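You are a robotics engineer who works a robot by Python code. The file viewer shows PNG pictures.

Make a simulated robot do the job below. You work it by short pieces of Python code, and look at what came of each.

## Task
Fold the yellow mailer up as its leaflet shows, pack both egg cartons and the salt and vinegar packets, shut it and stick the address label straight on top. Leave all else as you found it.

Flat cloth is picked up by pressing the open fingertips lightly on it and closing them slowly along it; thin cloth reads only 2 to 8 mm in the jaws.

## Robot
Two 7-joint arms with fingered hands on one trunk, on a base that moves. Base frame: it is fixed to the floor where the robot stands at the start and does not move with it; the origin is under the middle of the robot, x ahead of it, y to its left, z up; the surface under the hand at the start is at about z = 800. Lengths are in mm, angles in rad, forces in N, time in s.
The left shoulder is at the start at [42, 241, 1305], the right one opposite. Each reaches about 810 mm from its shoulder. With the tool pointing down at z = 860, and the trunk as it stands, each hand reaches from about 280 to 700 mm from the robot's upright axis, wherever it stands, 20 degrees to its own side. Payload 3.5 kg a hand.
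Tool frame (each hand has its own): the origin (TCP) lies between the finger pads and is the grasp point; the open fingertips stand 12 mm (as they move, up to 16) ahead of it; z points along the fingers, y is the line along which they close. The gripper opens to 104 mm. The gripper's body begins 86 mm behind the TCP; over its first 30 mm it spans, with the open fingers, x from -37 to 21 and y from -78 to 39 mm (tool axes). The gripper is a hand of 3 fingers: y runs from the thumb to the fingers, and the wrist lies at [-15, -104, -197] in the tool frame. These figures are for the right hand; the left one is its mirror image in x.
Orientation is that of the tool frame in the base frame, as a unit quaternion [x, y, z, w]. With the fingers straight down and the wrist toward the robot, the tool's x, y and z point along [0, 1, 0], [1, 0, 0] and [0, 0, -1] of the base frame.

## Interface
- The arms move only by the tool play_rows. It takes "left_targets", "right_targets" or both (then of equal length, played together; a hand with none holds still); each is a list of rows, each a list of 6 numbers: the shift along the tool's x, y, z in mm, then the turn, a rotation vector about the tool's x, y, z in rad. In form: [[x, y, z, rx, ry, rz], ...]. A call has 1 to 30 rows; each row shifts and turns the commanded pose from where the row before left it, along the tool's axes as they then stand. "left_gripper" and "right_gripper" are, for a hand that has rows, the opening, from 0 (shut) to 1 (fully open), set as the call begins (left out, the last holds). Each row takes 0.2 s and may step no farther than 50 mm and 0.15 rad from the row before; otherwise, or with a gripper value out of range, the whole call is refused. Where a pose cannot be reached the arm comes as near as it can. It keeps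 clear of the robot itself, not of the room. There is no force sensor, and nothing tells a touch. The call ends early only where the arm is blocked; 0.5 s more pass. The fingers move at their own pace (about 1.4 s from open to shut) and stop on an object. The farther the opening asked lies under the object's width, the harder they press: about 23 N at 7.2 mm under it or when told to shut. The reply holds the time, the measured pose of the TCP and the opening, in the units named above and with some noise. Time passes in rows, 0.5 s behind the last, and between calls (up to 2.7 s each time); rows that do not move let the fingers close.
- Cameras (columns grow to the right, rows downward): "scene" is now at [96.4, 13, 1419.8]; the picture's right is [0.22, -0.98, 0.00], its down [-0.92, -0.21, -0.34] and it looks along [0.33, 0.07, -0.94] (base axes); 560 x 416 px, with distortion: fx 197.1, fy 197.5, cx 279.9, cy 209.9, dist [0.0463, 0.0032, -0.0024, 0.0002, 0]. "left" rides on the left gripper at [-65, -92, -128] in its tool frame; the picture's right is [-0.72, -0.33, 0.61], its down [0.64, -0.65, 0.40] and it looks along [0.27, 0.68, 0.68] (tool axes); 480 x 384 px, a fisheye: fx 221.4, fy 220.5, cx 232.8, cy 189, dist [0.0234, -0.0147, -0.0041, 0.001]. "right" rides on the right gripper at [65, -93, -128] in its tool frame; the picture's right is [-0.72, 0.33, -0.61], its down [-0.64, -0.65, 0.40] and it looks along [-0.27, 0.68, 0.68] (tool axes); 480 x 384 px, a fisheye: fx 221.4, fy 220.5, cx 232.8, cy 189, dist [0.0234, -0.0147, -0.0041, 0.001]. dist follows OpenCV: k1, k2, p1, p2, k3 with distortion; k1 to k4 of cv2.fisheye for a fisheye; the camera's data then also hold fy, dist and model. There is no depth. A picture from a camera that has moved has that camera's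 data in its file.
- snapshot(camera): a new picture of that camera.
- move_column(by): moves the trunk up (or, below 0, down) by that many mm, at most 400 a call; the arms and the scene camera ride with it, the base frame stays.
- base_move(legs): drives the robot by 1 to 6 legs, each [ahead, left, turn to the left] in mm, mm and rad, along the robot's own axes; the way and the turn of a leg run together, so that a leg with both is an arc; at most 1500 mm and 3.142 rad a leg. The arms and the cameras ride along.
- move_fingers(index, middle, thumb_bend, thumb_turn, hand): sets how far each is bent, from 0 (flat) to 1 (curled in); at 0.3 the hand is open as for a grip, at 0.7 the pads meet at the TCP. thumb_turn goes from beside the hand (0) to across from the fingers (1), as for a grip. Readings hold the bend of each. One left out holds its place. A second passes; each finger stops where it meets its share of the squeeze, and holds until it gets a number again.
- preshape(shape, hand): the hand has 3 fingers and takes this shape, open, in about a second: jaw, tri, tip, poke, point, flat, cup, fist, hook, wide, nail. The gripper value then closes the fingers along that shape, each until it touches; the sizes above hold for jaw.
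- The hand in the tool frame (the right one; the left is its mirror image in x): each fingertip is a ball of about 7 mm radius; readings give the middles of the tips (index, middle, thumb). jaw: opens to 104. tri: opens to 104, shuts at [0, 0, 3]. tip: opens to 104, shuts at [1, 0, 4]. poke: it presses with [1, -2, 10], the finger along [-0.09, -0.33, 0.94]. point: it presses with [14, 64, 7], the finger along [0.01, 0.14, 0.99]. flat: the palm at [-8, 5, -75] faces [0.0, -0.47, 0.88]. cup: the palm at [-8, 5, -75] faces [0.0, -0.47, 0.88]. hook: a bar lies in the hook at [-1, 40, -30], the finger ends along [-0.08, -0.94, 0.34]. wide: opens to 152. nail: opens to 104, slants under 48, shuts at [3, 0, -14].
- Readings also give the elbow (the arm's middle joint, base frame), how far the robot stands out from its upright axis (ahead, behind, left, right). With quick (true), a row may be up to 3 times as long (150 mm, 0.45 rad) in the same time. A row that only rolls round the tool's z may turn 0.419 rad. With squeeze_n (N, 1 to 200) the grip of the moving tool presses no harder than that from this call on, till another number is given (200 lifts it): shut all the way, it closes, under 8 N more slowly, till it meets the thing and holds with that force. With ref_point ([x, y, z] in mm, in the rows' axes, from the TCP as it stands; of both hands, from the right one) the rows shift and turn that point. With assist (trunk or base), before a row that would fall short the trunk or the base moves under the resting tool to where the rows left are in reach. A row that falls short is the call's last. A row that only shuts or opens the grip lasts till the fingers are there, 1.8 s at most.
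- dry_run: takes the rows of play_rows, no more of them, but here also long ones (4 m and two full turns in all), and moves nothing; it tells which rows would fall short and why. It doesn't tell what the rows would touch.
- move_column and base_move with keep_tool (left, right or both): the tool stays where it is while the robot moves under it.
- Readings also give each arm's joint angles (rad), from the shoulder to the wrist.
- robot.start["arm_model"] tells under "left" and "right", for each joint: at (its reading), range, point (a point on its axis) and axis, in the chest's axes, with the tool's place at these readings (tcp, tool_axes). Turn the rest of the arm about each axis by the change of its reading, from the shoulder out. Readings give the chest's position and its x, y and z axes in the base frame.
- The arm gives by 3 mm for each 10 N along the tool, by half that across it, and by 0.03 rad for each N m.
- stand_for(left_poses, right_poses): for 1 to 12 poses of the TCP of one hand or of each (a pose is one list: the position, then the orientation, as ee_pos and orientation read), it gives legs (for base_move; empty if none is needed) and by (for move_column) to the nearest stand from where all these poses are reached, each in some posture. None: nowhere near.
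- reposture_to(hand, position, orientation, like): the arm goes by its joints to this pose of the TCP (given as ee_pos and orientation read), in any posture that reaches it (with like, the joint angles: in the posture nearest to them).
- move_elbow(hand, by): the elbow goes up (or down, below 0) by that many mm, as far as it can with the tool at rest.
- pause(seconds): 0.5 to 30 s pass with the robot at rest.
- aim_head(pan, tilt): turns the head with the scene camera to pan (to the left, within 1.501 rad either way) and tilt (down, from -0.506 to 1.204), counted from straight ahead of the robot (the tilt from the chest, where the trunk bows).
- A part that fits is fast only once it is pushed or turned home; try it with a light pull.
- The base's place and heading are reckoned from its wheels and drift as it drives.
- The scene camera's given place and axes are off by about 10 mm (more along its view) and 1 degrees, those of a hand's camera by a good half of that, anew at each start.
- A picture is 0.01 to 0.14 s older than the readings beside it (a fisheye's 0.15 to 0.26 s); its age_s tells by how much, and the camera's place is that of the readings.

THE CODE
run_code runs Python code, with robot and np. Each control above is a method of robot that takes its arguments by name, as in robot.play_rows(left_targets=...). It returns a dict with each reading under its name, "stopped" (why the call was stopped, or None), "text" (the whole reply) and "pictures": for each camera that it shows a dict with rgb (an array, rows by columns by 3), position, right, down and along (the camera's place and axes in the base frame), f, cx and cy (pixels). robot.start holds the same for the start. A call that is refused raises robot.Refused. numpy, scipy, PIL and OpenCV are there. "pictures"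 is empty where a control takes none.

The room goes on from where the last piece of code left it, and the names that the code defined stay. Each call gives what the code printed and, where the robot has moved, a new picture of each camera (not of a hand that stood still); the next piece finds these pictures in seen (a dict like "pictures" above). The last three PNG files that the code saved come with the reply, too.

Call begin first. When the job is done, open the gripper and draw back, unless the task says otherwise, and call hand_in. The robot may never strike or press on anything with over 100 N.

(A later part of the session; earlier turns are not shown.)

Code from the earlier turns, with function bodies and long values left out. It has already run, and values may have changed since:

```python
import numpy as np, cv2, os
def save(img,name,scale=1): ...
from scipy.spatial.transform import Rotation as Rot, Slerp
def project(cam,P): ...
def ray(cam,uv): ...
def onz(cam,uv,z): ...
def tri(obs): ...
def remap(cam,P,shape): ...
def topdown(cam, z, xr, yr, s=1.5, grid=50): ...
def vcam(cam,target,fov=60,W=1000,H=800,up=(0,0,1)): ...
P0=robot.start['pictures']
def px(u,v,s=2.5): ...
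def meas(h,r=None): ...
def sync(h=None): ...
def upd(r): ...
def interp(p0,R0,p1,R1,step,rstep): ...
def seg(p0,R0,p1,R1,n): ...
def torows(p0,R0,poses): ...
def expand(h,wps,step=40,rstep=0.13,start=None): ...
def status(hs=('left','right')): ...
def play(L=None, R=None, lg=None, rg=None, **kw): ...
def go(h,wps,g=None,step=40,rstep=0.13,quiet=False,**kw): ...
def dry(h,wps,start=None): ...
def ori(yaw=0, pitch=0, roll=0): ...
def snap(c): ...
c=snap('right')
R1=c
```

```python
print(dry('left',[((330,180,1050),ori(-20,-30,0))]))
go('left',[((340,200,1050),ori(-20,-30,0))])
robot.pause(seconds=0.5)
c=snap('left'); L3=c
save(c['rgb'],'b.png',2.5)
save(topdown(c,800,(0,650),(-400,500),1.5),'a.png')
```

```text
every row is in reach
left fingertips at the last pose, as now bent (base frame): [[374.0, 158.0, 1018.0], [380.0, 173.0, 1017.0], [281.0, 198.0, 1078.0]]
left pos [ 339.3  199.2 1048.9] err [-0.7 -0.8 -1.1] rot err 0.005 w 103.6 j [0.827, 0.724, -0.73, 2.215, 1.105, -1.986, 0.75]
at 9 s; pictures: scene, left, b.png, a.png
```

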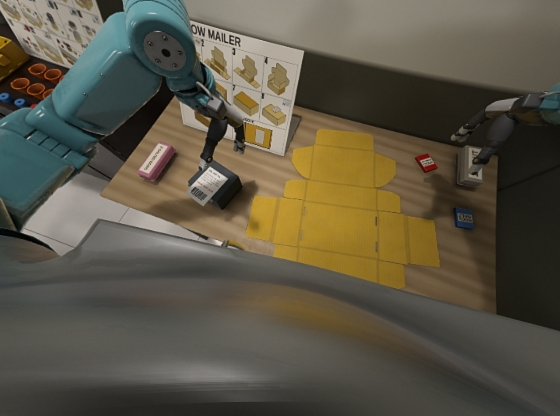

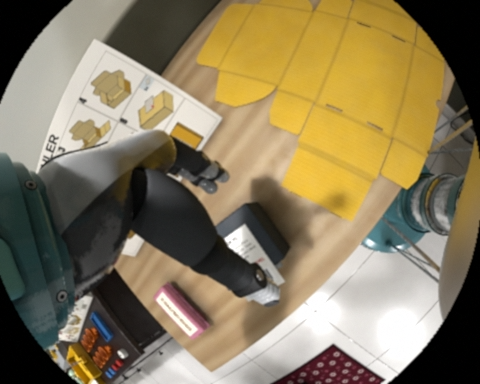

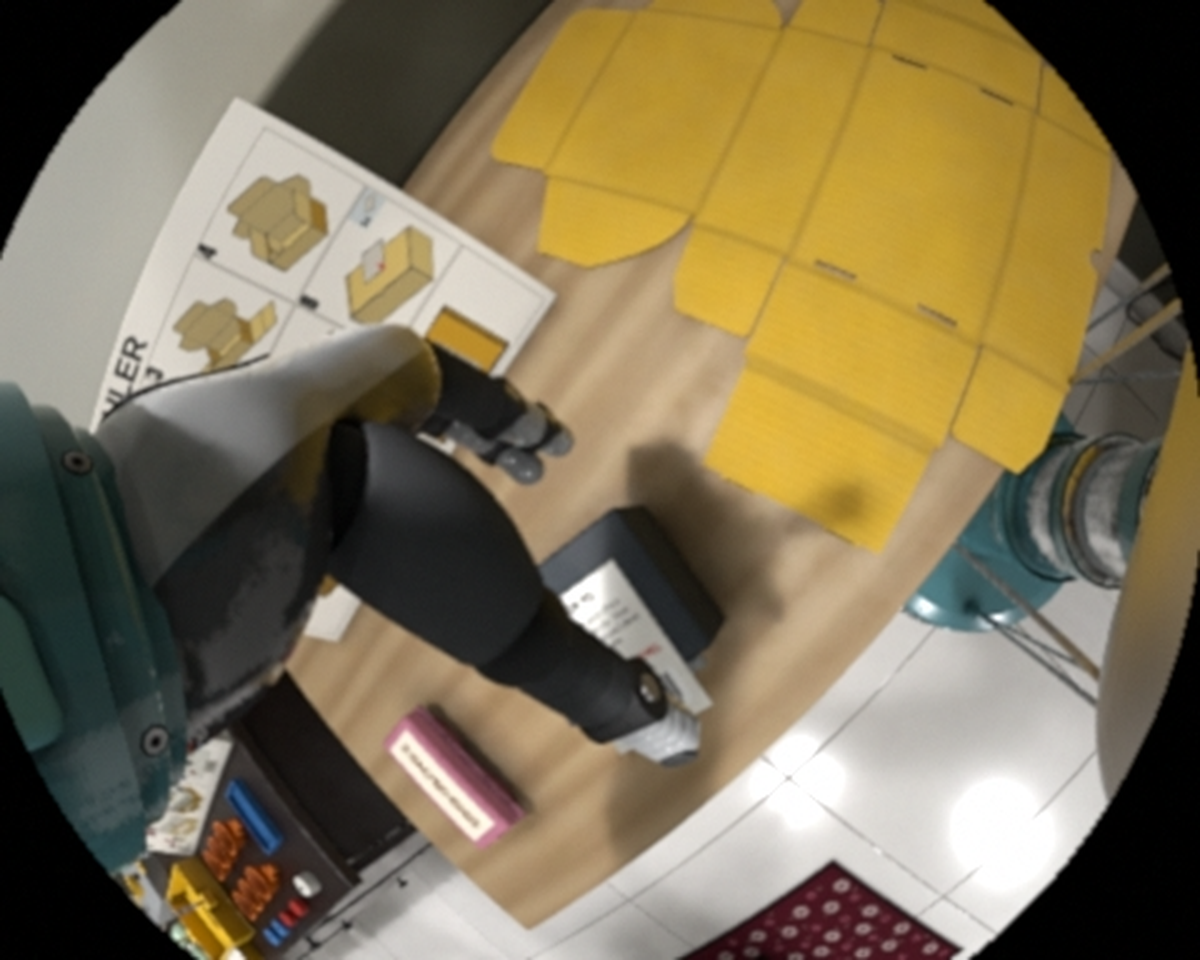

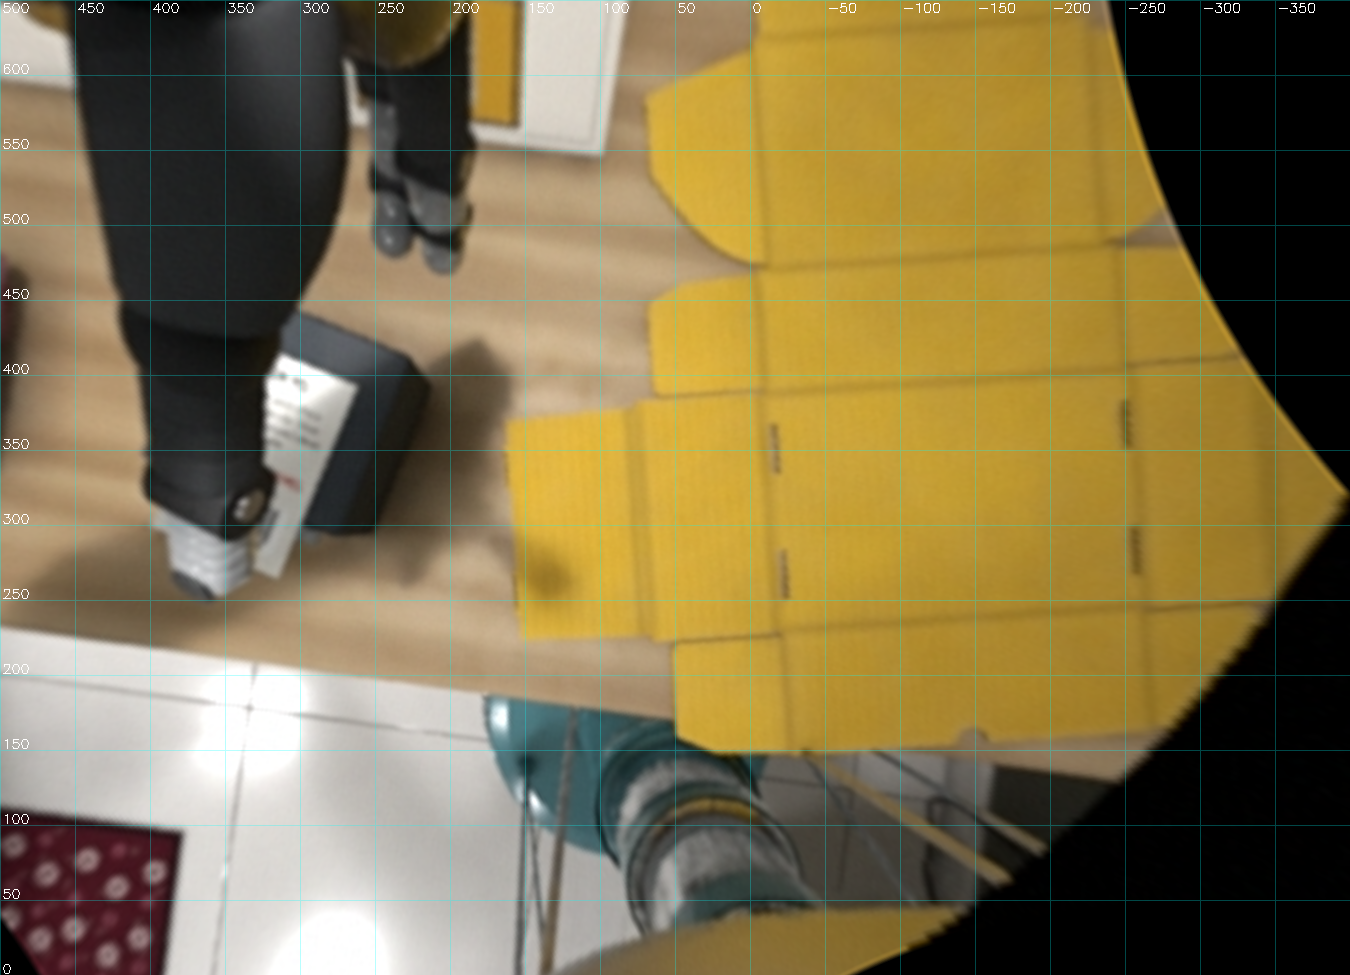

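```python
ims=[]
for pan,tilt in [(1.5,0.9),(-1.5,0.9),(-0.7,0.9),(0.7,0.9)]:
    r=upd(robot.aim_head(pan=pan,tilt=tilt)); ims.append(r['pictures']['scene']['rgb'])
save(np.vstack([np.hstack(ims[:2]),np.hstack(ims[2:][::-1])]),'a.png',1.4)
r=upd(robot.aim_head(pan=0,tilt=1.1))
```

```text
Traceback (most recent call last):
  File "code8", line 4, in <module>
    r=upd(robot.aim_head(pan=pan,tilt=tilt)); ims.append(r['pictures']['scene']['rgb'])
                                                         ~~~~~~~~~~~~~^^^^^^^^^
KeyError: 'scene'
at 11 s; pictures: scene
```

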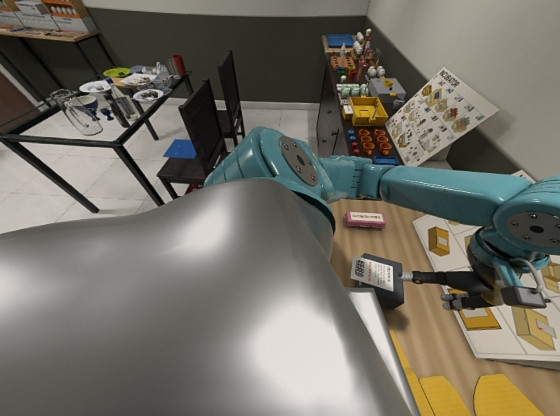

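```python
ims=[]
for pan,tilt in [(-1.5,0.9),(-0.7,0.9)]:
    r=upd(robot.aim_head(pan=pan,tilt=tilt)); ims.append(snap('scene')['rgb'])
save(np.hstack(ims),'a.png',1.4)
r=upd(robot.aim_head(pan=0,tilt=1.1))
print(r['text'])
save(L3['rgb'][80:330,330:480],'b.png',4)
```

```text
time_s: 17.0
left_ee_pos: [339.6, 199.6, 1048.9]
left_orientation: [0.792, 0.555, -0.147, -0.21]
left_width: 103.6
left_shape: jaw
left_bend: [0.3, 0.3, 0.3, 0.97]
left_fingertips: [[-5.7, 58.6, 2.7], [10.5, 59.0, 4.9], [0.3, -59.0, 2.4]]
left_joint angles: [0.824, 0.726, -0.724, 2.215, 1.107, -1.984, 0.749]
left_elbow: [225.6, 425.0, 1148.8]
right_ee_pos: [480.4, -327.3, 1031.1]
right_orientation: [0.7, 0.702, -0.09, -0.091]
right_width: 103.7
right_shape: jaw
right_bend: [0.3, 0.3, 0.3, 0.97]
right_fingertips: [[5.7, 58.3, 2.8], [-11.0, 58.5, 3.4], [-0.1, -59.4, 1.9]]
right_joint angles: [0.661, 0.747, -0.346, 1.805, 0.782, -1.712, 0.414]
right_elbow: [192.4, -438.9, 1131.2]
trunk travel left (down, up): [-400.0, 354.0]
robot x, y, heading: [-3.5, 0.5, 0.001]
stands out: [564.0, 240.0, 501.0, 514.0]
chest position: [22.1, -0.0, 1306.5]
chest axes: [[0.9981, 0.0, -0.0616], [0.0, 1.0, 0.0], [0.0616, 0.0, 0.9981]]
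head pan, tilt: [0.0, 1.098]
at 17 s; pictures: scene, a.png, b.png
```

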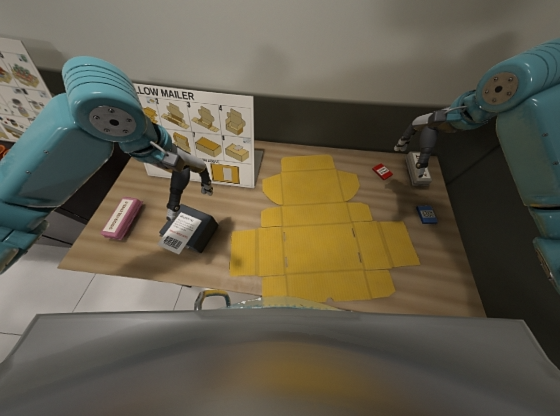

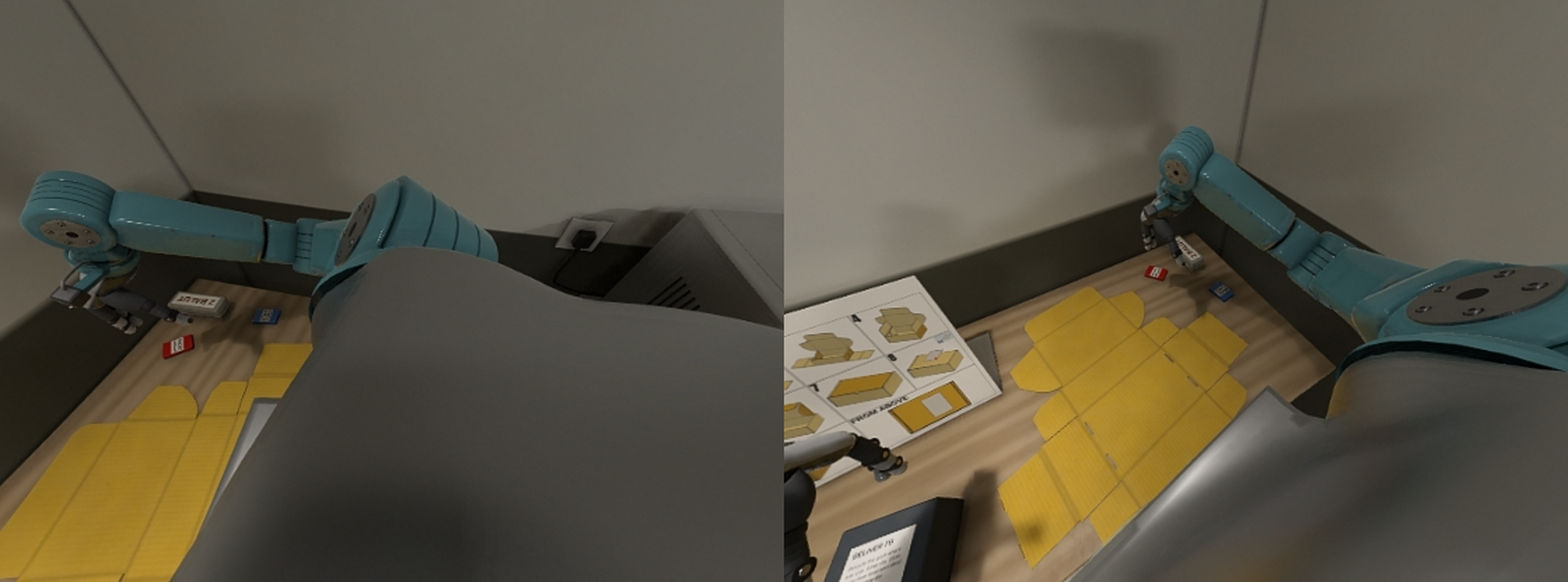

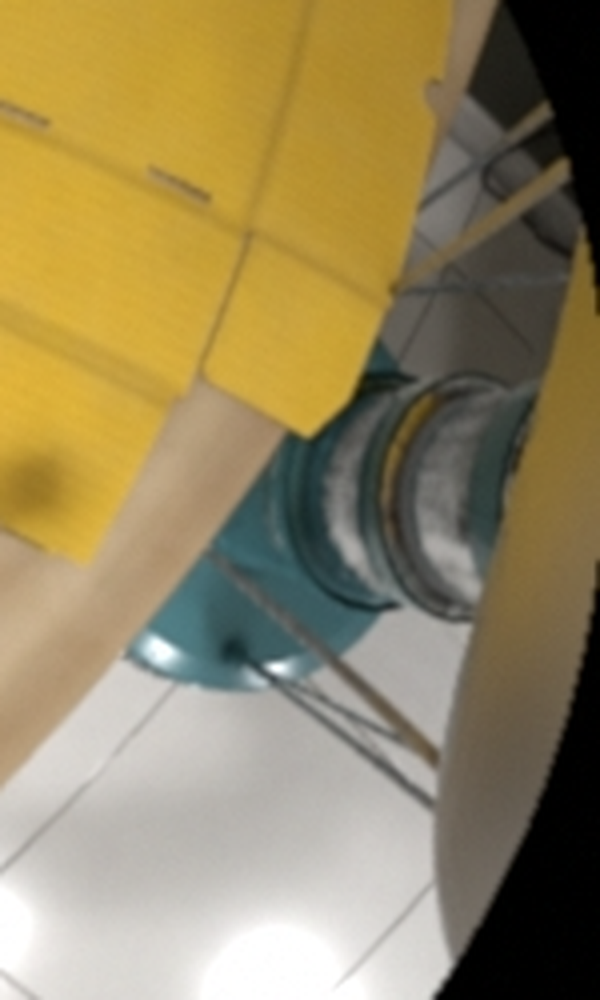

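```python
views=[('left',L3),('right',R1),('right',P0['right']),('left',P0['left']),('scene',P0['scene']),('scene',snap('scene'))]
go('left',[((430,330,1080),ori(0,0,0))],quiet=True)
for p,o in [((420,-200,1000),ori(0,-20,0)),((400,-180,950),ori(45,-10,0)),((440,-150,1050),ori(-20,-30,0)),((380,-120,900),ori(20,-10,0))]:
    if go('right',[(p,o)]):
        robot.pause(seconds=0.6); views.append(('right',snap('right')))
go('right',[((420,-330,1050),ori(0,0,0))],quiet=True)
for p,o in [((420,60,1030),ori(-10,-20,0)),((400,-20,950),ori(-45,-10,0)),((440,-20,1030),ori(-5,-25,0)),((380,-60,900),ori(-30,-10,0))]:
    if go('left',[(p,o)]):
        robot.pause(seconds=0.6); views.append(('left',snap('left')))
go('left',[((420,60,1050),ori(0,0,0)),((430,330,1080),ori(0,0,0))],quiet=True)
for pan,tilt in [(-0.3,1.2),(0,0.95),(-0.2,1.05)]:
    upd(robot.aim_head(pan=pan,tilt=tilt)); robot.pause(seconds=0.5); views.append(('scene',snap('scene')))
ims=[topdown(c,802,(120,750),(-450,200),0.6,grid=100) for n,c in views]
while len(ims)%5: ims.append(ims[0]*0)
save(np.vstack([np.hstack(ims[i:i+5]) for i in range(0,len(ims),5)]),'a.png')
```

```text
right pos [ 420.3 -197.7  998.3] err [ 0.3  2.3 -1.7] rot err 0.010 w 103.7 j [0.686, 0.618, -0.66, 2.023, 0.707, -1.838, 0.812]
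right pos [ 400.  -181.   949.4] err [ 0.  -1.  -0.6] rot err 0.003 w 103.7 j [0.548, 0.766, -0.724, 2.054, 0.873, -1.349, 0.091]
right pos [ 438.9 -150.  1050.8] err [-1.1  0.   0.8] rot err 0.007 w 103.7 j [1.065, 0.524, -0.902, 1.787, 1.007, -1.962, 1.299]
right pos [ 380.2 -120.3  900.2] err [ 0.2 -0.3  0.2] rot err 0.005 w 103.7 j [0.819, 0.716, -1.326, 2.065, 0.51, -1.292, 0.97]
left pos [ 419.    59.8 1030.4] err [-1.  -0.2  0.4] rot err 0.004 w 103.6 j [1.061, 0.368, -1.077, 1.881, 0.841, -1.806, 1.031]
left pos [399.7 -20.9 950.8] err [-0.3 -0.9  0.8] rot err 0.003 w 103.6 j [0.974, 0.305, -1.292, 1.812, 0.714, -1.351, 0.579]
left pos [ 438.6  -18.5 1030.6] err [-1.4  1.5  0.6] rot err 0.009 w 103.6 j [1.223, 0.119, -1.208, 1.518, 0.941, -1.749, 1.141]
left pos [380.6 -60.6 899.8] err [ 0.6 -0.6 -0.2] rot err 0.003 w 103.6 j [0.99, 0.169, -1.517, 1.693, 0.536, -1.328, 1.026]
at 46 s; pictures: scene, right, left, a.png
```

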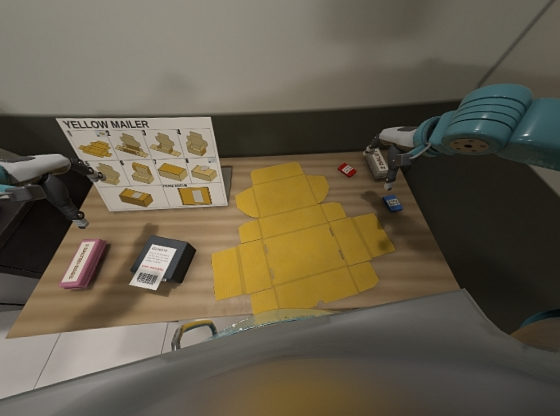

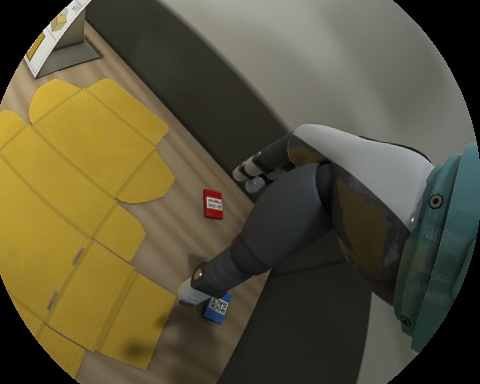

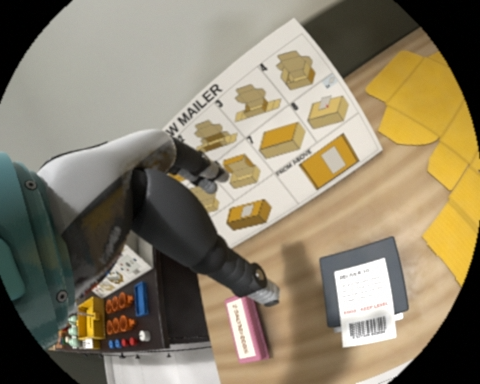

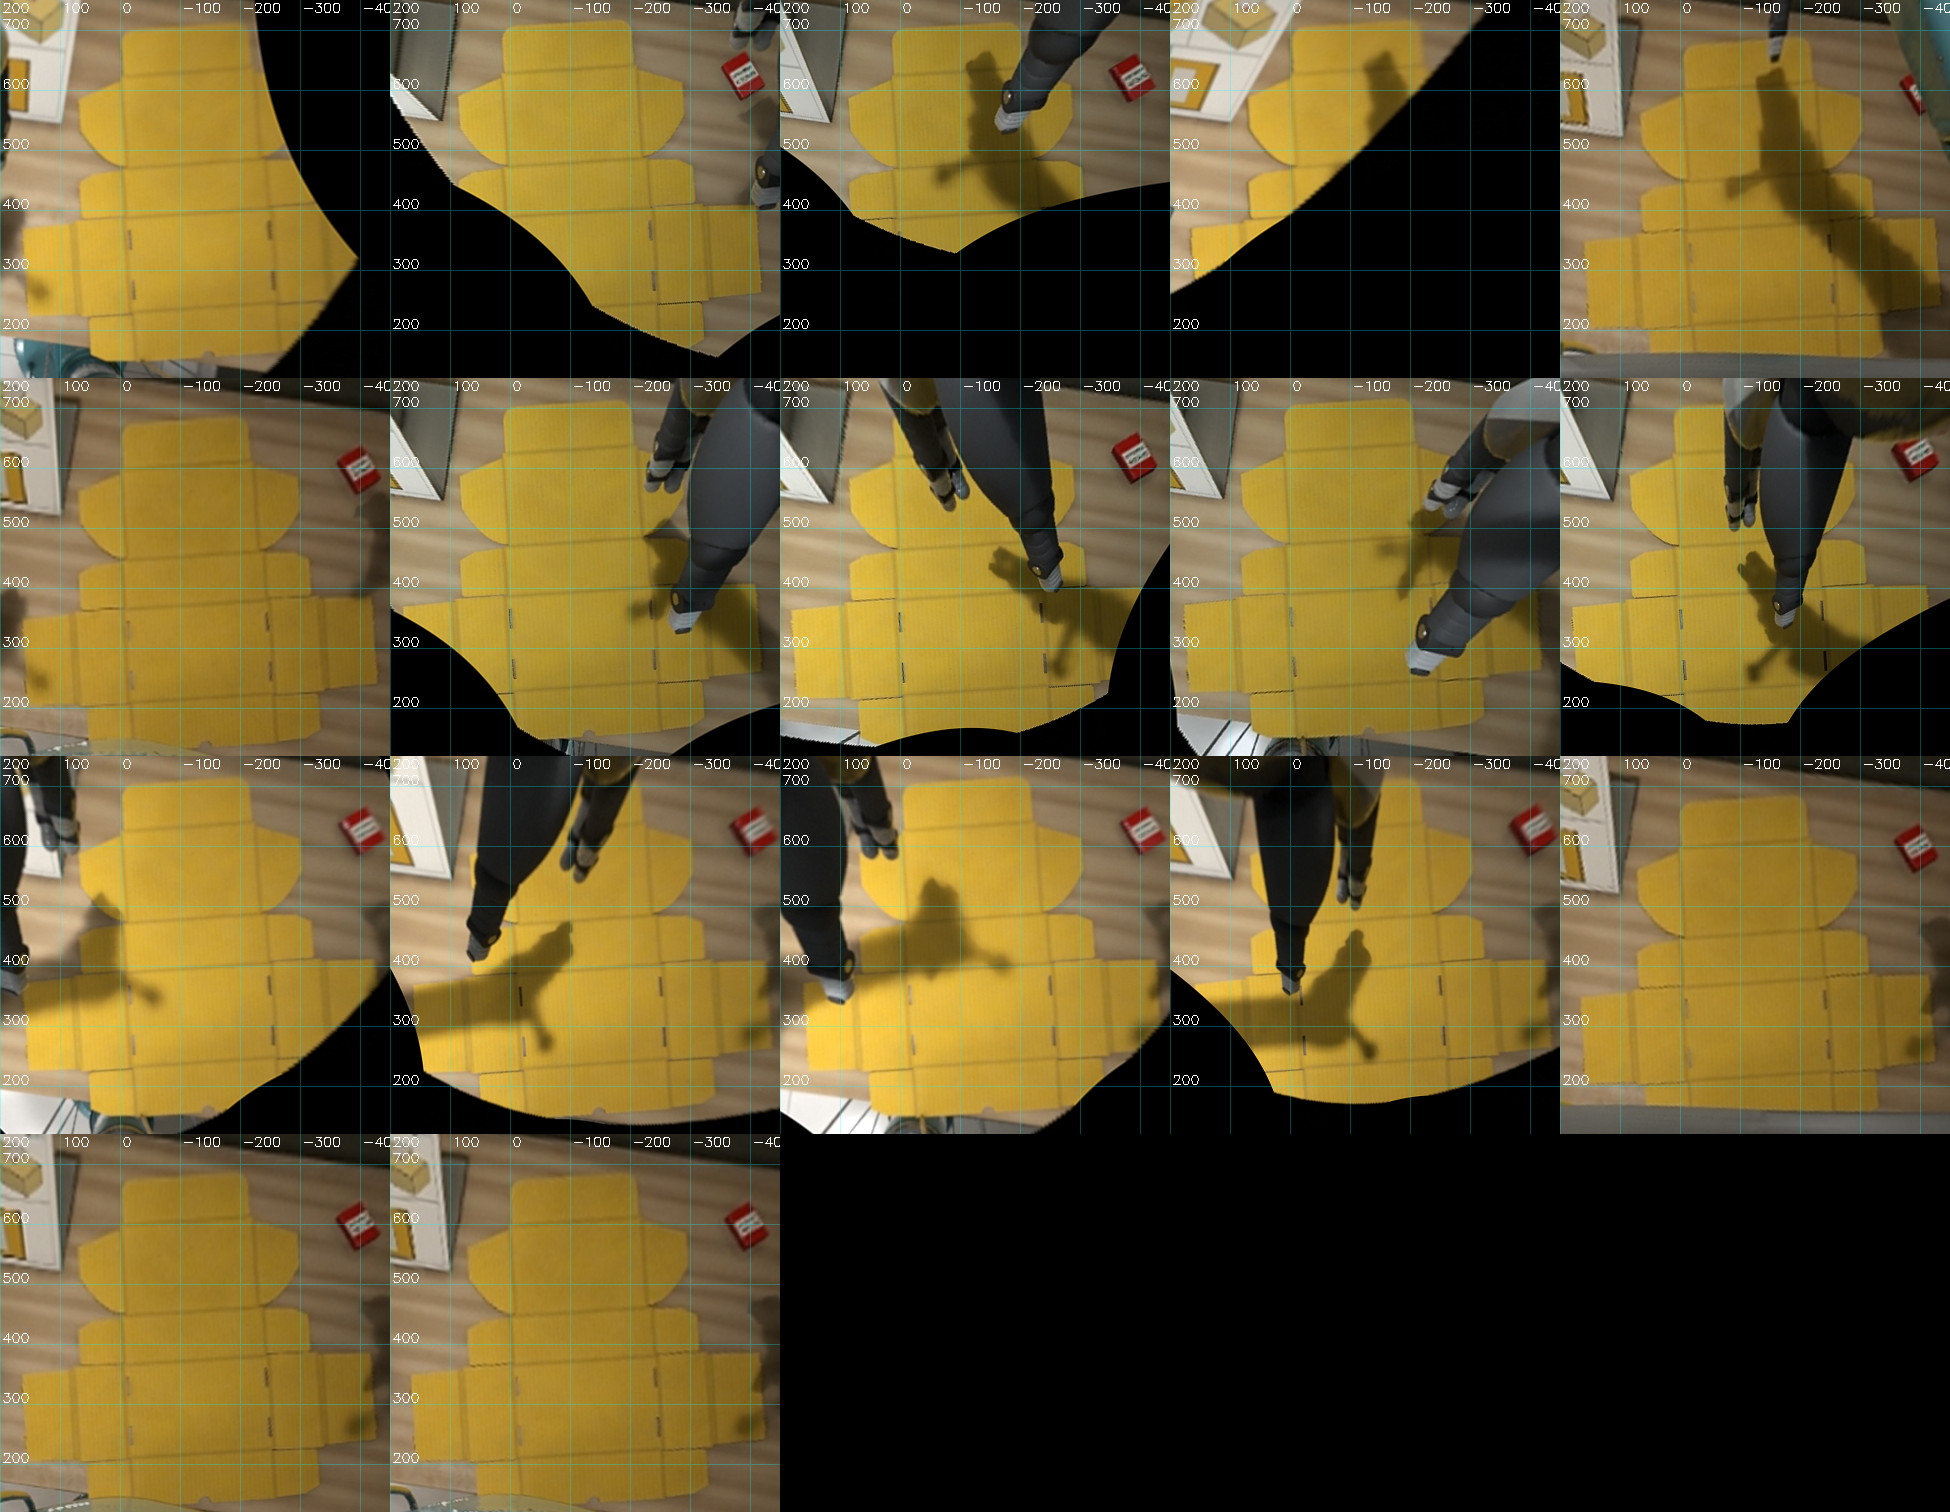

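```python
XR=(120,750);YR=(-450,200)
save(topdown(views[8][1],802,XR,YR,2,grid=0),'a.png')
save(topdown(views[12][1],802,XR,YR,2,grid=0),'b.png')
```

```text
at 46 s; pictures: a.png, b.png
```

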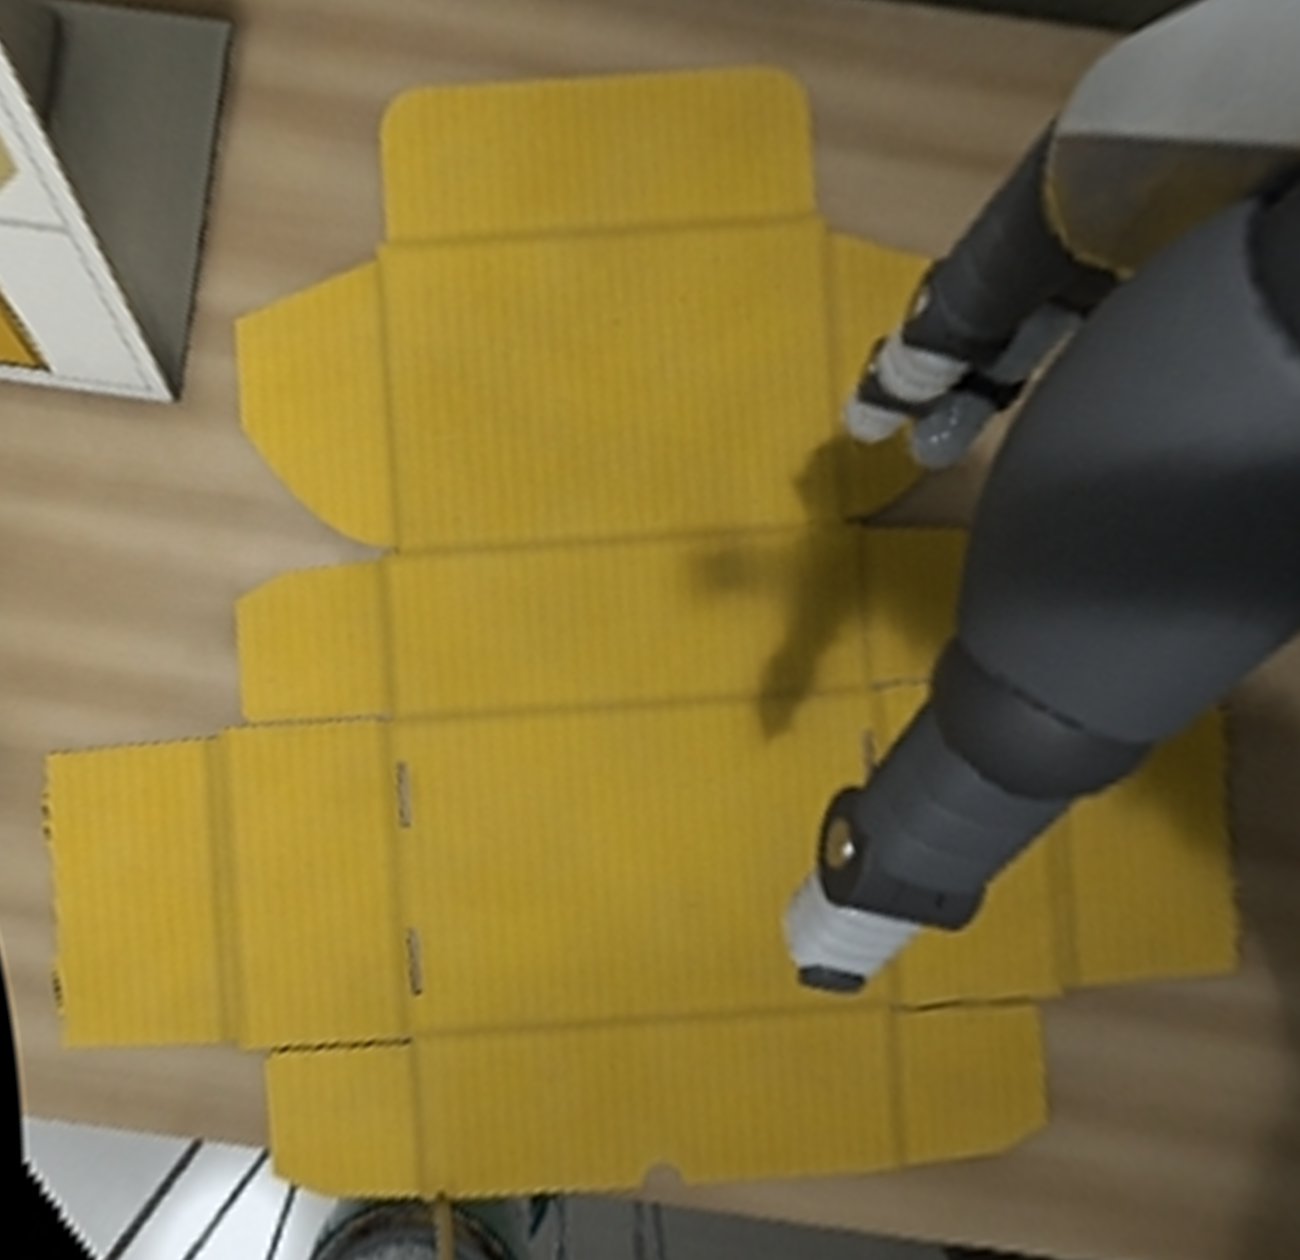

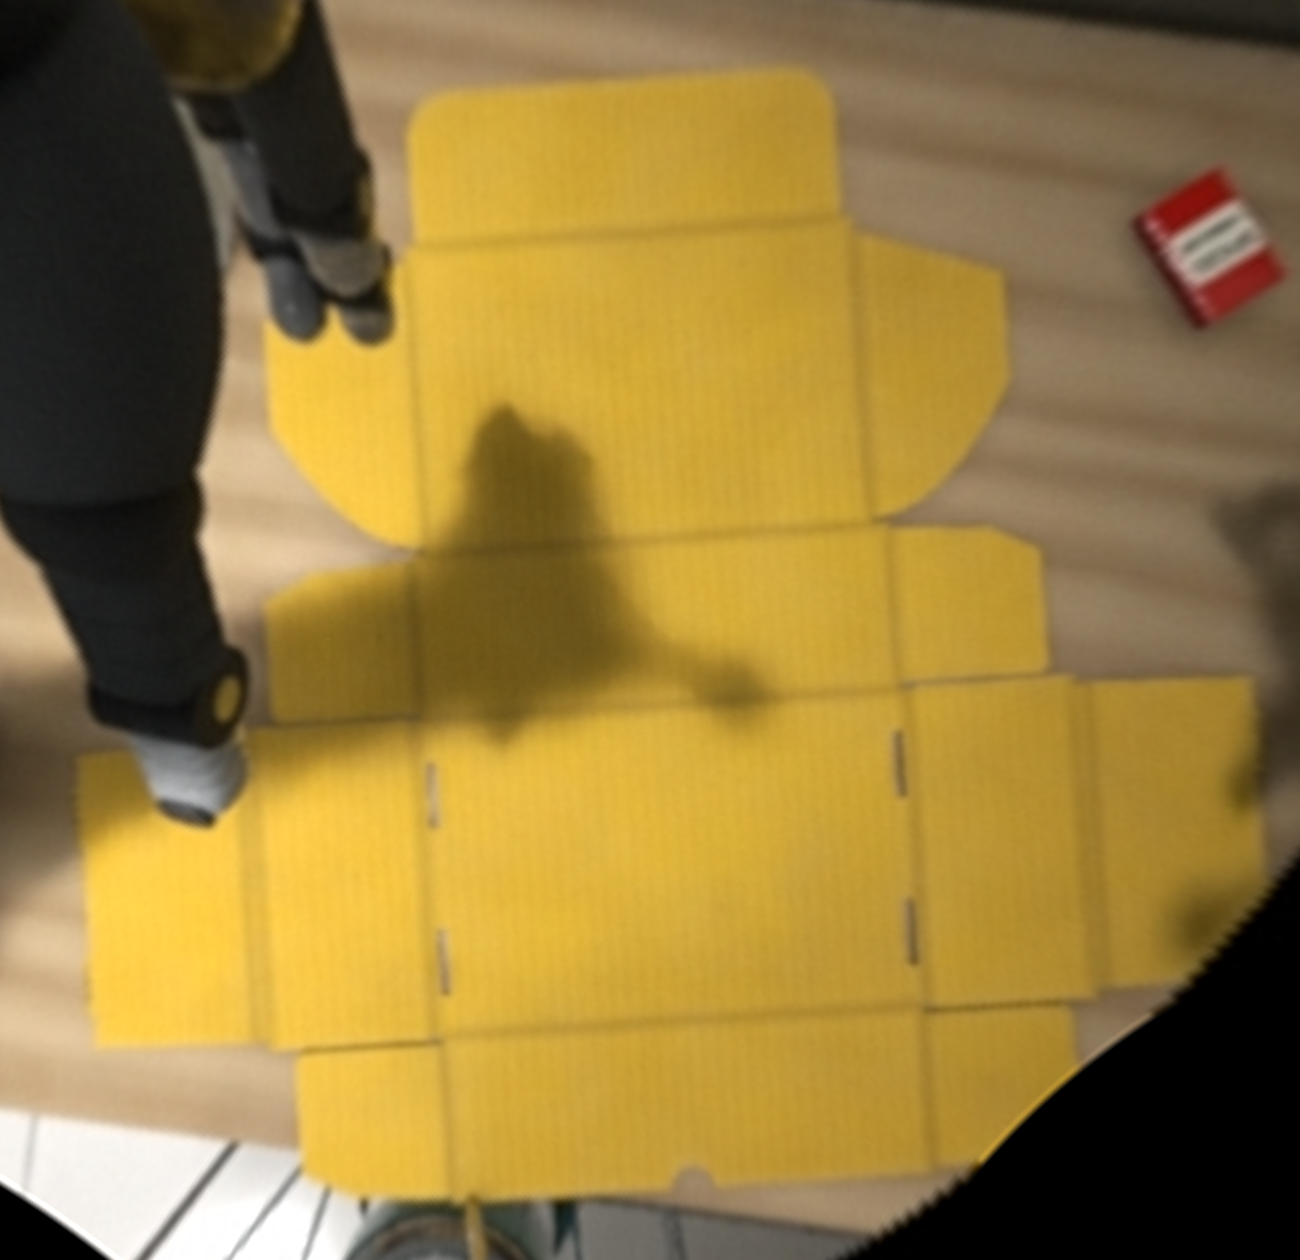

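```python
from scipy.optimize import least_squares
def sat(im):
    f=im.astype(np.float32)+2
    s=1-f[...,2]/np.maximum(f[...,0],f[...,1])
    return np.clip((s-0.35)/0.4,0,1).astype(np.float32)
def rc2w(c,r,z=802): return np.array([XR[1]-r/2,YR[1]-c/2,z])
feat=[(8,390,98),(8,800,78),(8,237,320),(8,385,258),(8,385,552),(8,237,603),(8,48,755),(8,65,1046),(8,268,1050),(8,403,795),(8,415,961),(8,660,1172),(8,1045,1125),(8,1040,1003),(8,1237,970),(8,820,225),(8,245,725),
      (12,1003,272),(12,1040,548),(12,1252,679),(12,899,763),(12,911,931),(12,1048,672),(12,885,522)]
CORR={k:np.zeros(6) for k in ['left','right','scene']}
def cor(name,c,x=None):
    x=CORR[name] if x is None else x
    M=np.stack([c['right'],c['down'],c['along']],1)
    U,_,Vt=np.linalg.svd(M);M=U@Vt
    M2=M@Rot.from_rotvec(x[3:]).as_matrix()
    d=dict(c);d['position']=c['position']+M@x[:3];d['right'],d['down'],d['along']=M2.T
    return d
def match(rad):
    T=[topdown(cor(n,c),802,XR,YR,2,grid=0) for n,c in views]
    Sx=[sat(t) for t in T]
    obs=[]
    for j,(rv,c,r) in enumerate(feat):
        h=36 if j not in (9,10,20,21) else 44
        t0=T0[rv];s0=sat(t0)
        tp=s0[r-h:r+h+1,c-h:c+h+1]
        pw=W0[j]
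        for i,(n,cam) in enumerate(views):
            cc=int(round((YR[1]-pw[1])*2));rr=int(round((XR[1]-pw[0])*2))
            if n=='scene' and rad>30: rr+=44
            r0=max(rr-h-rad,0);c0=max(cc-h-rad,0)
            win=Sx[i][r0:rr+h+rad+1,c0:cc+h+rad+1]
            if win.shape[0]<2*h+5 or win.shape[1]<2*h+5: continue
            m=cv2.matchTemplate(win,tp,cv2.TM_CCOEFF_NORMED)
            _,mx,_,(a,b)=cv2.minMaxLoc(m)
            if a in(0,m.shape[1]-1) or b in (0,m.shape[0]-1): continue
            patch=T[i][r0+b:r0+b+2*h+1,c0+a:c0+a+2*h+1]
            if (patch.max(2)<45).mean()>0.02: continue
            if mx<(0.93 if j not in (9,10,20,21) else 0.6): continue
            uv=project(cor(n,cam),rc2w(c0+a+h,r0+b+h))[0]
            obs.append((i,j,uv))
    return obs
T0={8:topdown(views[8][1],802,XR,YR,2,grid=0),12:topdown(views[12][1],802,XR,YR,2,grid=0)}
W0=np.array([rc2w(c,r)+(np.array([0,-7,0]) if rv==8 else np.array([0,7,0])) for rv,c,r in feat])
names=['left','right','scene']
def fit(obs):
    def res(x):
        cs=[cor(n,c,x[6*names.index(n):6*names.index(n)+6]) for n,c in views]
        Wp=np.concatenate([x[19:].reshape(-1,2),np.full((len(feat),1),x[18])],1)
        out=[(project(cs[i],Wp[j])[0]-uv)/0.4 for i,j,uv in obs]
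        pr=np.concatenate([x[0:3]/5,x[3:6]/0.01,x[6:9]/5,x[9:12]/0.01,x[12:15]/10,x[15:18]/0.017,[(x[18]-802)/10]])
        return np.concatenate([np.concatenate(out),pr,(Wp-W0)[:,:2].ravel()/200])
    x0=np.concatenate([CORR[n] for n in names]+[[802],W0[:,:2].ravel()])
    s=least_squares(res,x0,loss='soft_l1',x_scale=np.r_[[1,1,1,.003,.003,.003]*3,np.ones(1+2*len(feat))])
    e=s.fun[:2*len(obs)].reshape(-1,2)*0.4
    return s,np.linalg.norm(e,axis=1)
for rad in (40,14):
    obs=match(rad); s,e=fit(obs)
    obs=[o for o,ee in zip(obs,e) if ee<1.5]; s,e=fit(obs)
    for k,n in enumerate(names): CORR[n]=s.x[6*k:6*k+6]
    W0[:,:2]=s.x[19:].reshape(-1,2)
    print(len(obs),np.median(e),e.mean(),'z',s.x[18])
    for n in names: print(n,CORR[n][:3],np.round(np.degrees(CORR[n][3:]),2).tolist())
cov=np.linalg.inv(s.jac.T@s.jac); print(np.sqrt(np.diag(cov))[[0,1,2,6,7,8,12,13,14,18,19,20]])
print(W0)
```

```text
281 0.36298707064548147 0.43548429441190006 z 802.8272949021771
left [ 0.8  5.6 -4.7] [-0.19, -0.28, -0.04]
right [4.1 6.3 0.8] [-0.0, 0.15, -0.55]
scene [  3.8 -13.   -1.3] [0.38, -0.62, -0.28]
283 0.3643714518848552 0.44252865085943127 z 802.7646198030737
left [ 0.9  5.6 -4.7] [-0.2, -0.28, -0.04]
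right [3.8 6.4 0.6] [0.02, 0.18, -0.57]
scene [  3.8 -13.   -1.1] [0.37, -0.62, -0.3]
[0.6 0.6 0.5 0.7 0.6 0.5 1.6 1.5 0.7 0.6 0.6 0.5]
[[ 694.3   -0.6  802. ]
 [ 706.2 -205.9  802. ]
 [ 582.6   75.8  802. ]
 [ 614.3    1.9  802. ]
 [ 467.2    1.2  802. ]
 [ 441.9   74.2  802. ]
 [ 365.   168.   802. ]
 [ 219.2  157.8  802. ]
 [ 217.8   56.3  802. ]
 [ 345.5  -10.4  802. ]
 [ 262.7  -16.8  802. ]
 [ 158.2 -140.6  802. ]
 [ 183.1 -333.4  802. ]
 [ 244.1 -330.9  802. ]
 [ 261.1 -429.2  802. ]
 [ 633.1 -216.6  802. ]
 [ 380.7   69.7  802. ]
 [ 609.7 -295.1  802. ]
 [ 471.7 -313.9  802. ]
 [ 407.1 -419.   802. ]
 [ 363.9 -243.1  802. ]
 [ 279.9 -249.9  802. ]
 [ 410.2 -317.8  802. ]
 [ 484.4 -237.5  802. ]]
at 46 s; pictures: none, as the robot has not moved
```

```python
def getc(name): return cor(name,snap(name))
def planeview(cam,o,eu,ev,ur,vr,s=2,grid=20,lab=True):
    # image up = +eu, image left = +ev
    us=np.arange(ur[1],ur[0],-1/s); vs=np.arange(vr[1],vr[0],-1/s)
    U,V=np.meshgrid(us,vs,indexing='ij')
    P=np.asarray(o,float)+U.ravel()[:,None]*np.asarray(eu,float)+V.ravel()[:,None]*np.asarray(ev,float)
    im=remap(cam,P,U.shape).copy()
    return drawgrid(im,ur,vr,s,grid) if grid else im
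def drawgrid(im,ur,vr,s,grid):
    im=np.ascontiguousarray(im);ov=im.copy()
    for x in range(int(np.ceil(ur[0]/grid))*grid,int(ur[1])+1,grid):
        r=int(round((ur[1]-x)*s)); cv2.line(ov,(0,r),(im.shape[1],r),(0,0,255),1)
        for q in (im,ov): cv2.putText(q,str(x),(2,r-2),0,0.4,(255,255,255),1)
    for y in range(int(np.ceil(vr[0]/grid))*grid,int(vr[1])+1,grid):
        c=int(round((vr[1]-y)*s)); cv2.line(ov,(c,0),(c,im.shape[0]),(0,0,255),1)
        for q in (im,ov): cv2.putText(q,str(y),(c+2,12),0,0.4,(255,255,255),1)
    return cv2.addWeighted(im,0.8,ov,0.2,0)
a=np.radians(4.35); eu=np.array([np.cos(a),np.sin(a),0]); ev=np.array([-np.sin(a),np.cos(a),0]); o=np.array([313,-130.05,802.8])
st=[]
for n,c in views:
    if n=='scene': continue
    im=planeview(cor(n,c),o,eu,ev,(-180,410),(-310,310),2.4,0).astype(np.float32)
    bad=(im.max(2)<70)|((im[...,0]-im[...,2])<15)
    im[bad]=np.nan; st.append(im)
import warnings; warnings.filterwarnings('ignore')
M=np.nan_to_num(np.nanmedian(np.array(st),0))
M=np.clip(M+1.5*(M-cv2.GaussianBlur(M,(0,0),6)),0,255).astype(np.uint8)
BLANK=M
save(drawgrid(M,(-180,410),(-310,310),2.4,20),'a.png')
```

```text
at 46 s; pictures: a.png
```

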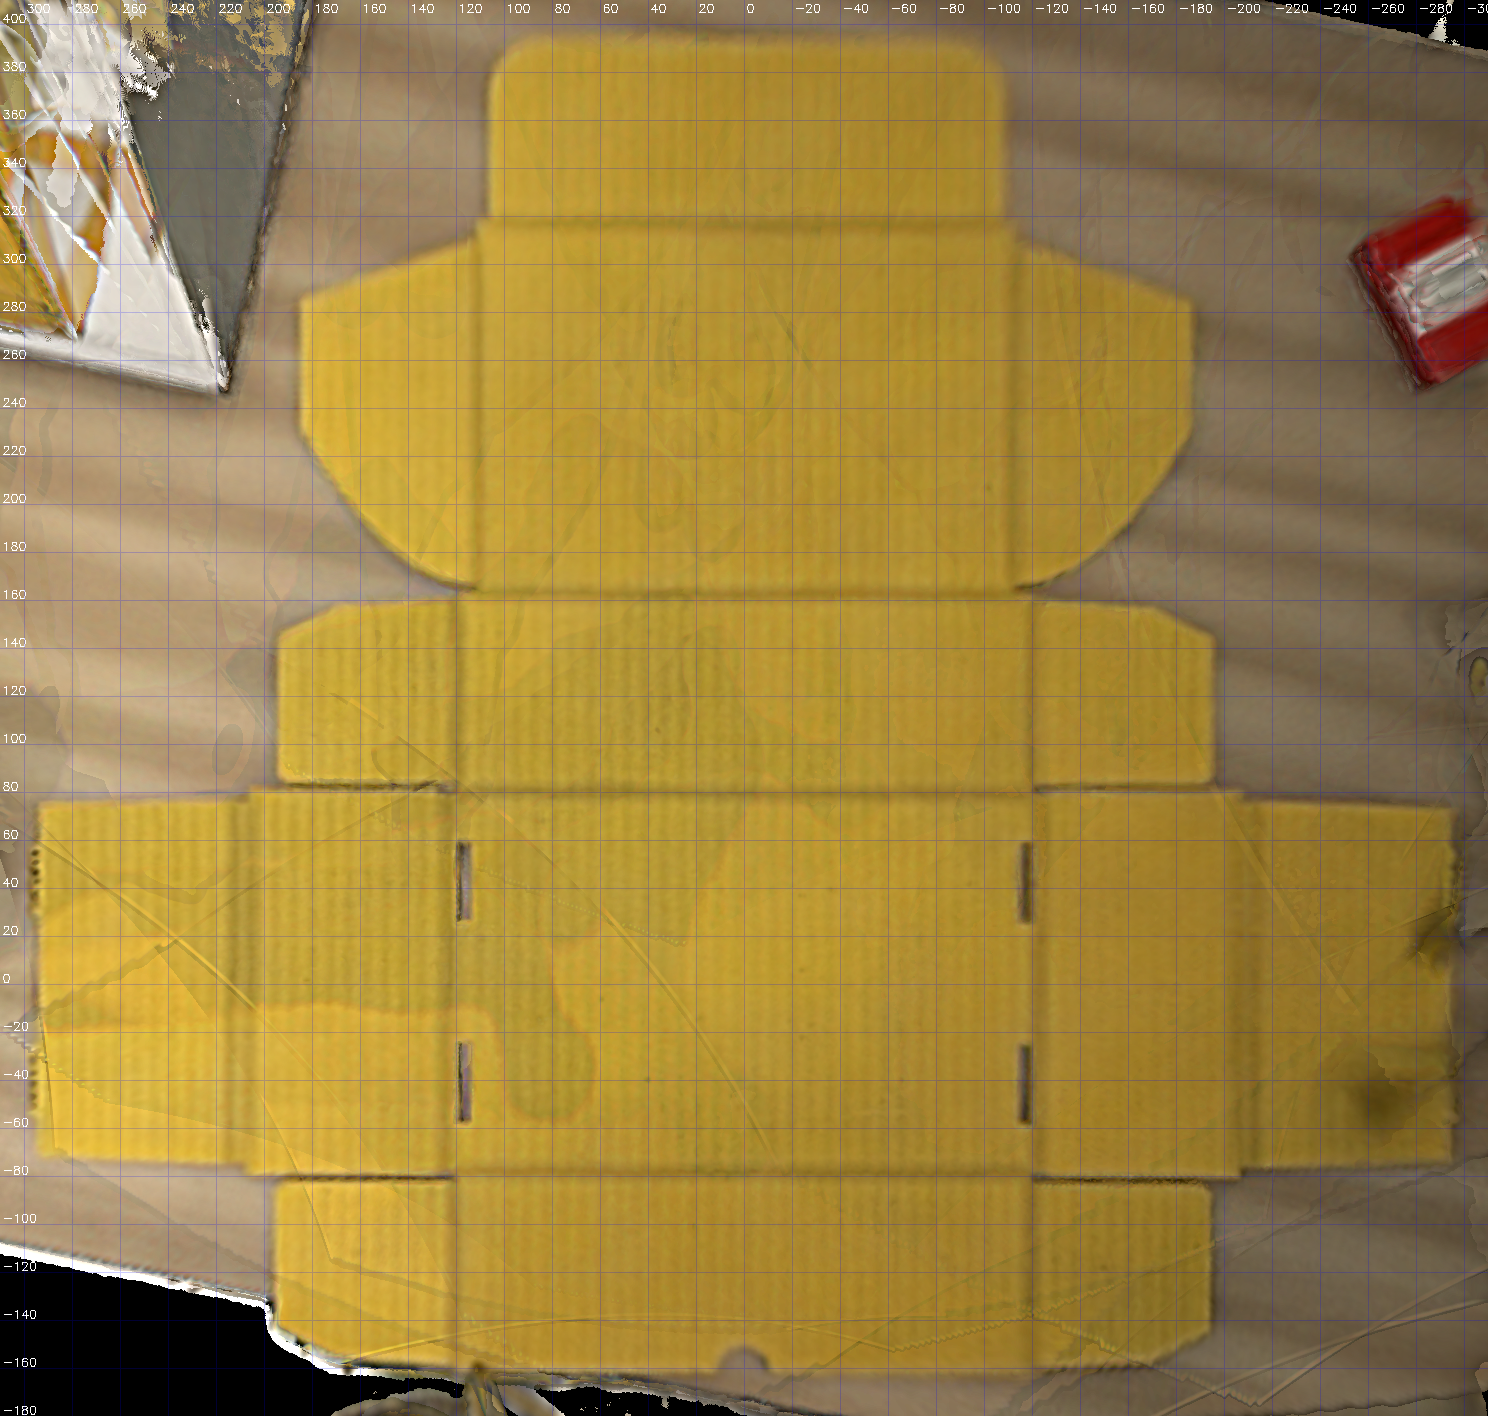

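```python
cs=cor('scene',views[-1][1]); cr=getc('right')
def bear(c,uv):
    d=ray(c,uv)[0]; return c['position'][:2],d[:2]/np.linalg.norm(d[:2]),d
for c,uv in [(cs,(487,81)),(cs,(545,24)),(cr,(272,271)),(cr,(330,281))]:
    print(np.round(bear(c,uv)[0],1), np.round(np.degrees(np.arctan2(*bear(c,uv)[1][::-1])),2))
p1,d1,D1=bear(cs,(487,81)); p2,d2,_=bear(cr,(300,275.5))
t=np.linalg.solve(np.stack([d1,-d2],1),p2-p1); print('corner',p1+t[0]*d1, cs['position']+D1*t[0]/np.linalg.norm(D1[:2]))
save(topdown(cs,800,(0,900),(-800,750),0.9),'a.png')
save(cr['rgb'],'b.png',2)
```

```text
[120.5 -20.4] -54.45
[120.5 -20.4] -55.22
[ 322.9 -269. ] -53.62
[ 322.9 -269. ] -60.06
corner [ 594.7 -684. ] [ 594.7 -684.  1113.4]
at 46 s; pictures: a.png, b.png
```

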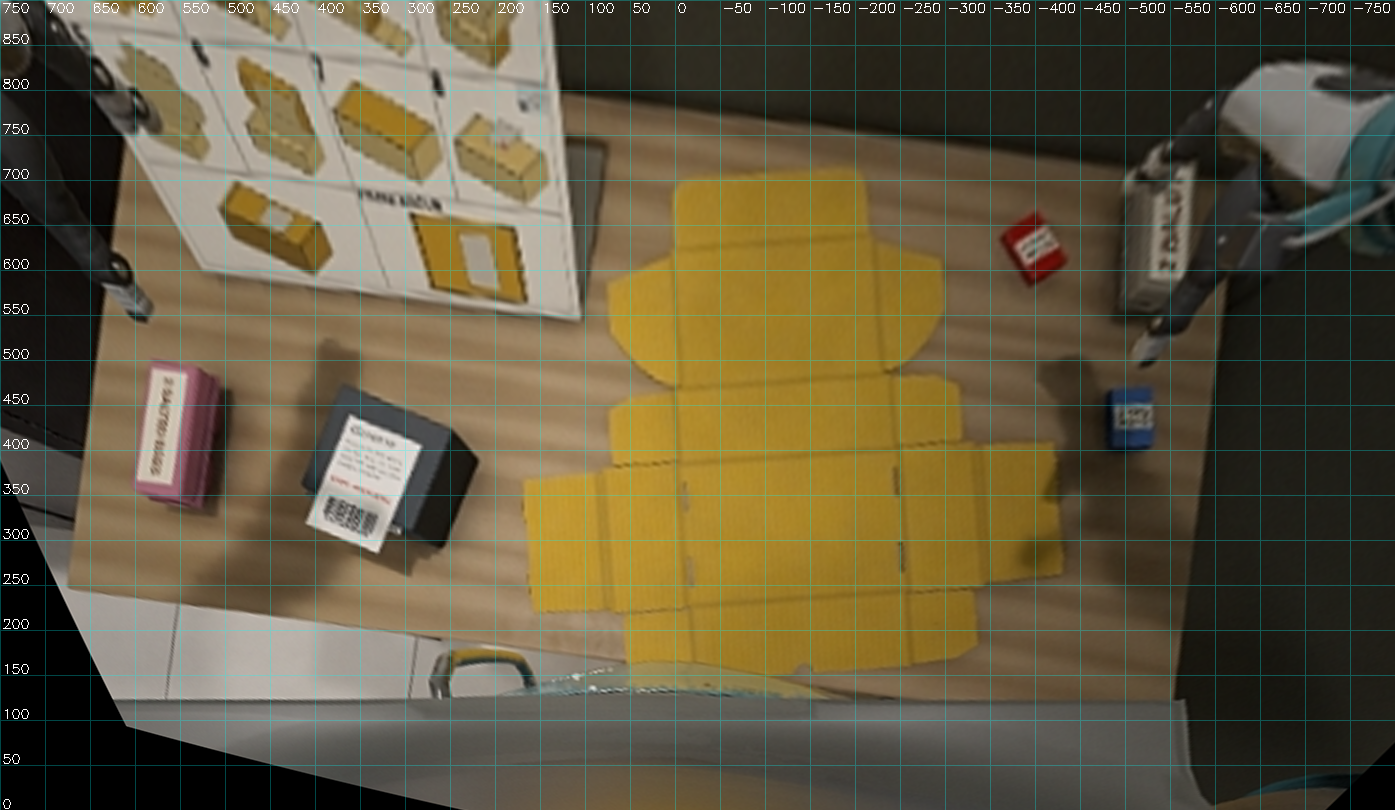

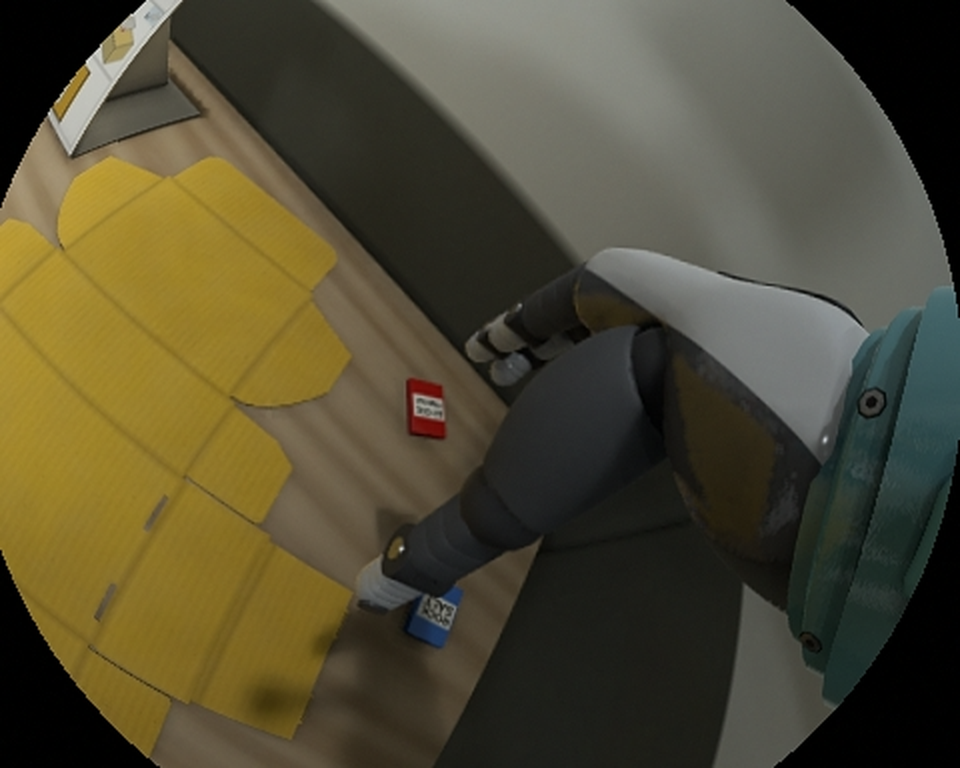

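```python
upd(robot.aim_head(pan=-1.0,tilt=0.6)); robot.pause(seconds=0.5)
cs2=getc('scene')
save(cs2['rgb'],'a.png',2)
save(cor('right',views[7][1])['rgb'],'b.png',2)
save(cor('left',views[13][1])['rgb'],'c.png',2)
```

```text
at 48 s; pictures: scene, a.png, b.png, c.png
```

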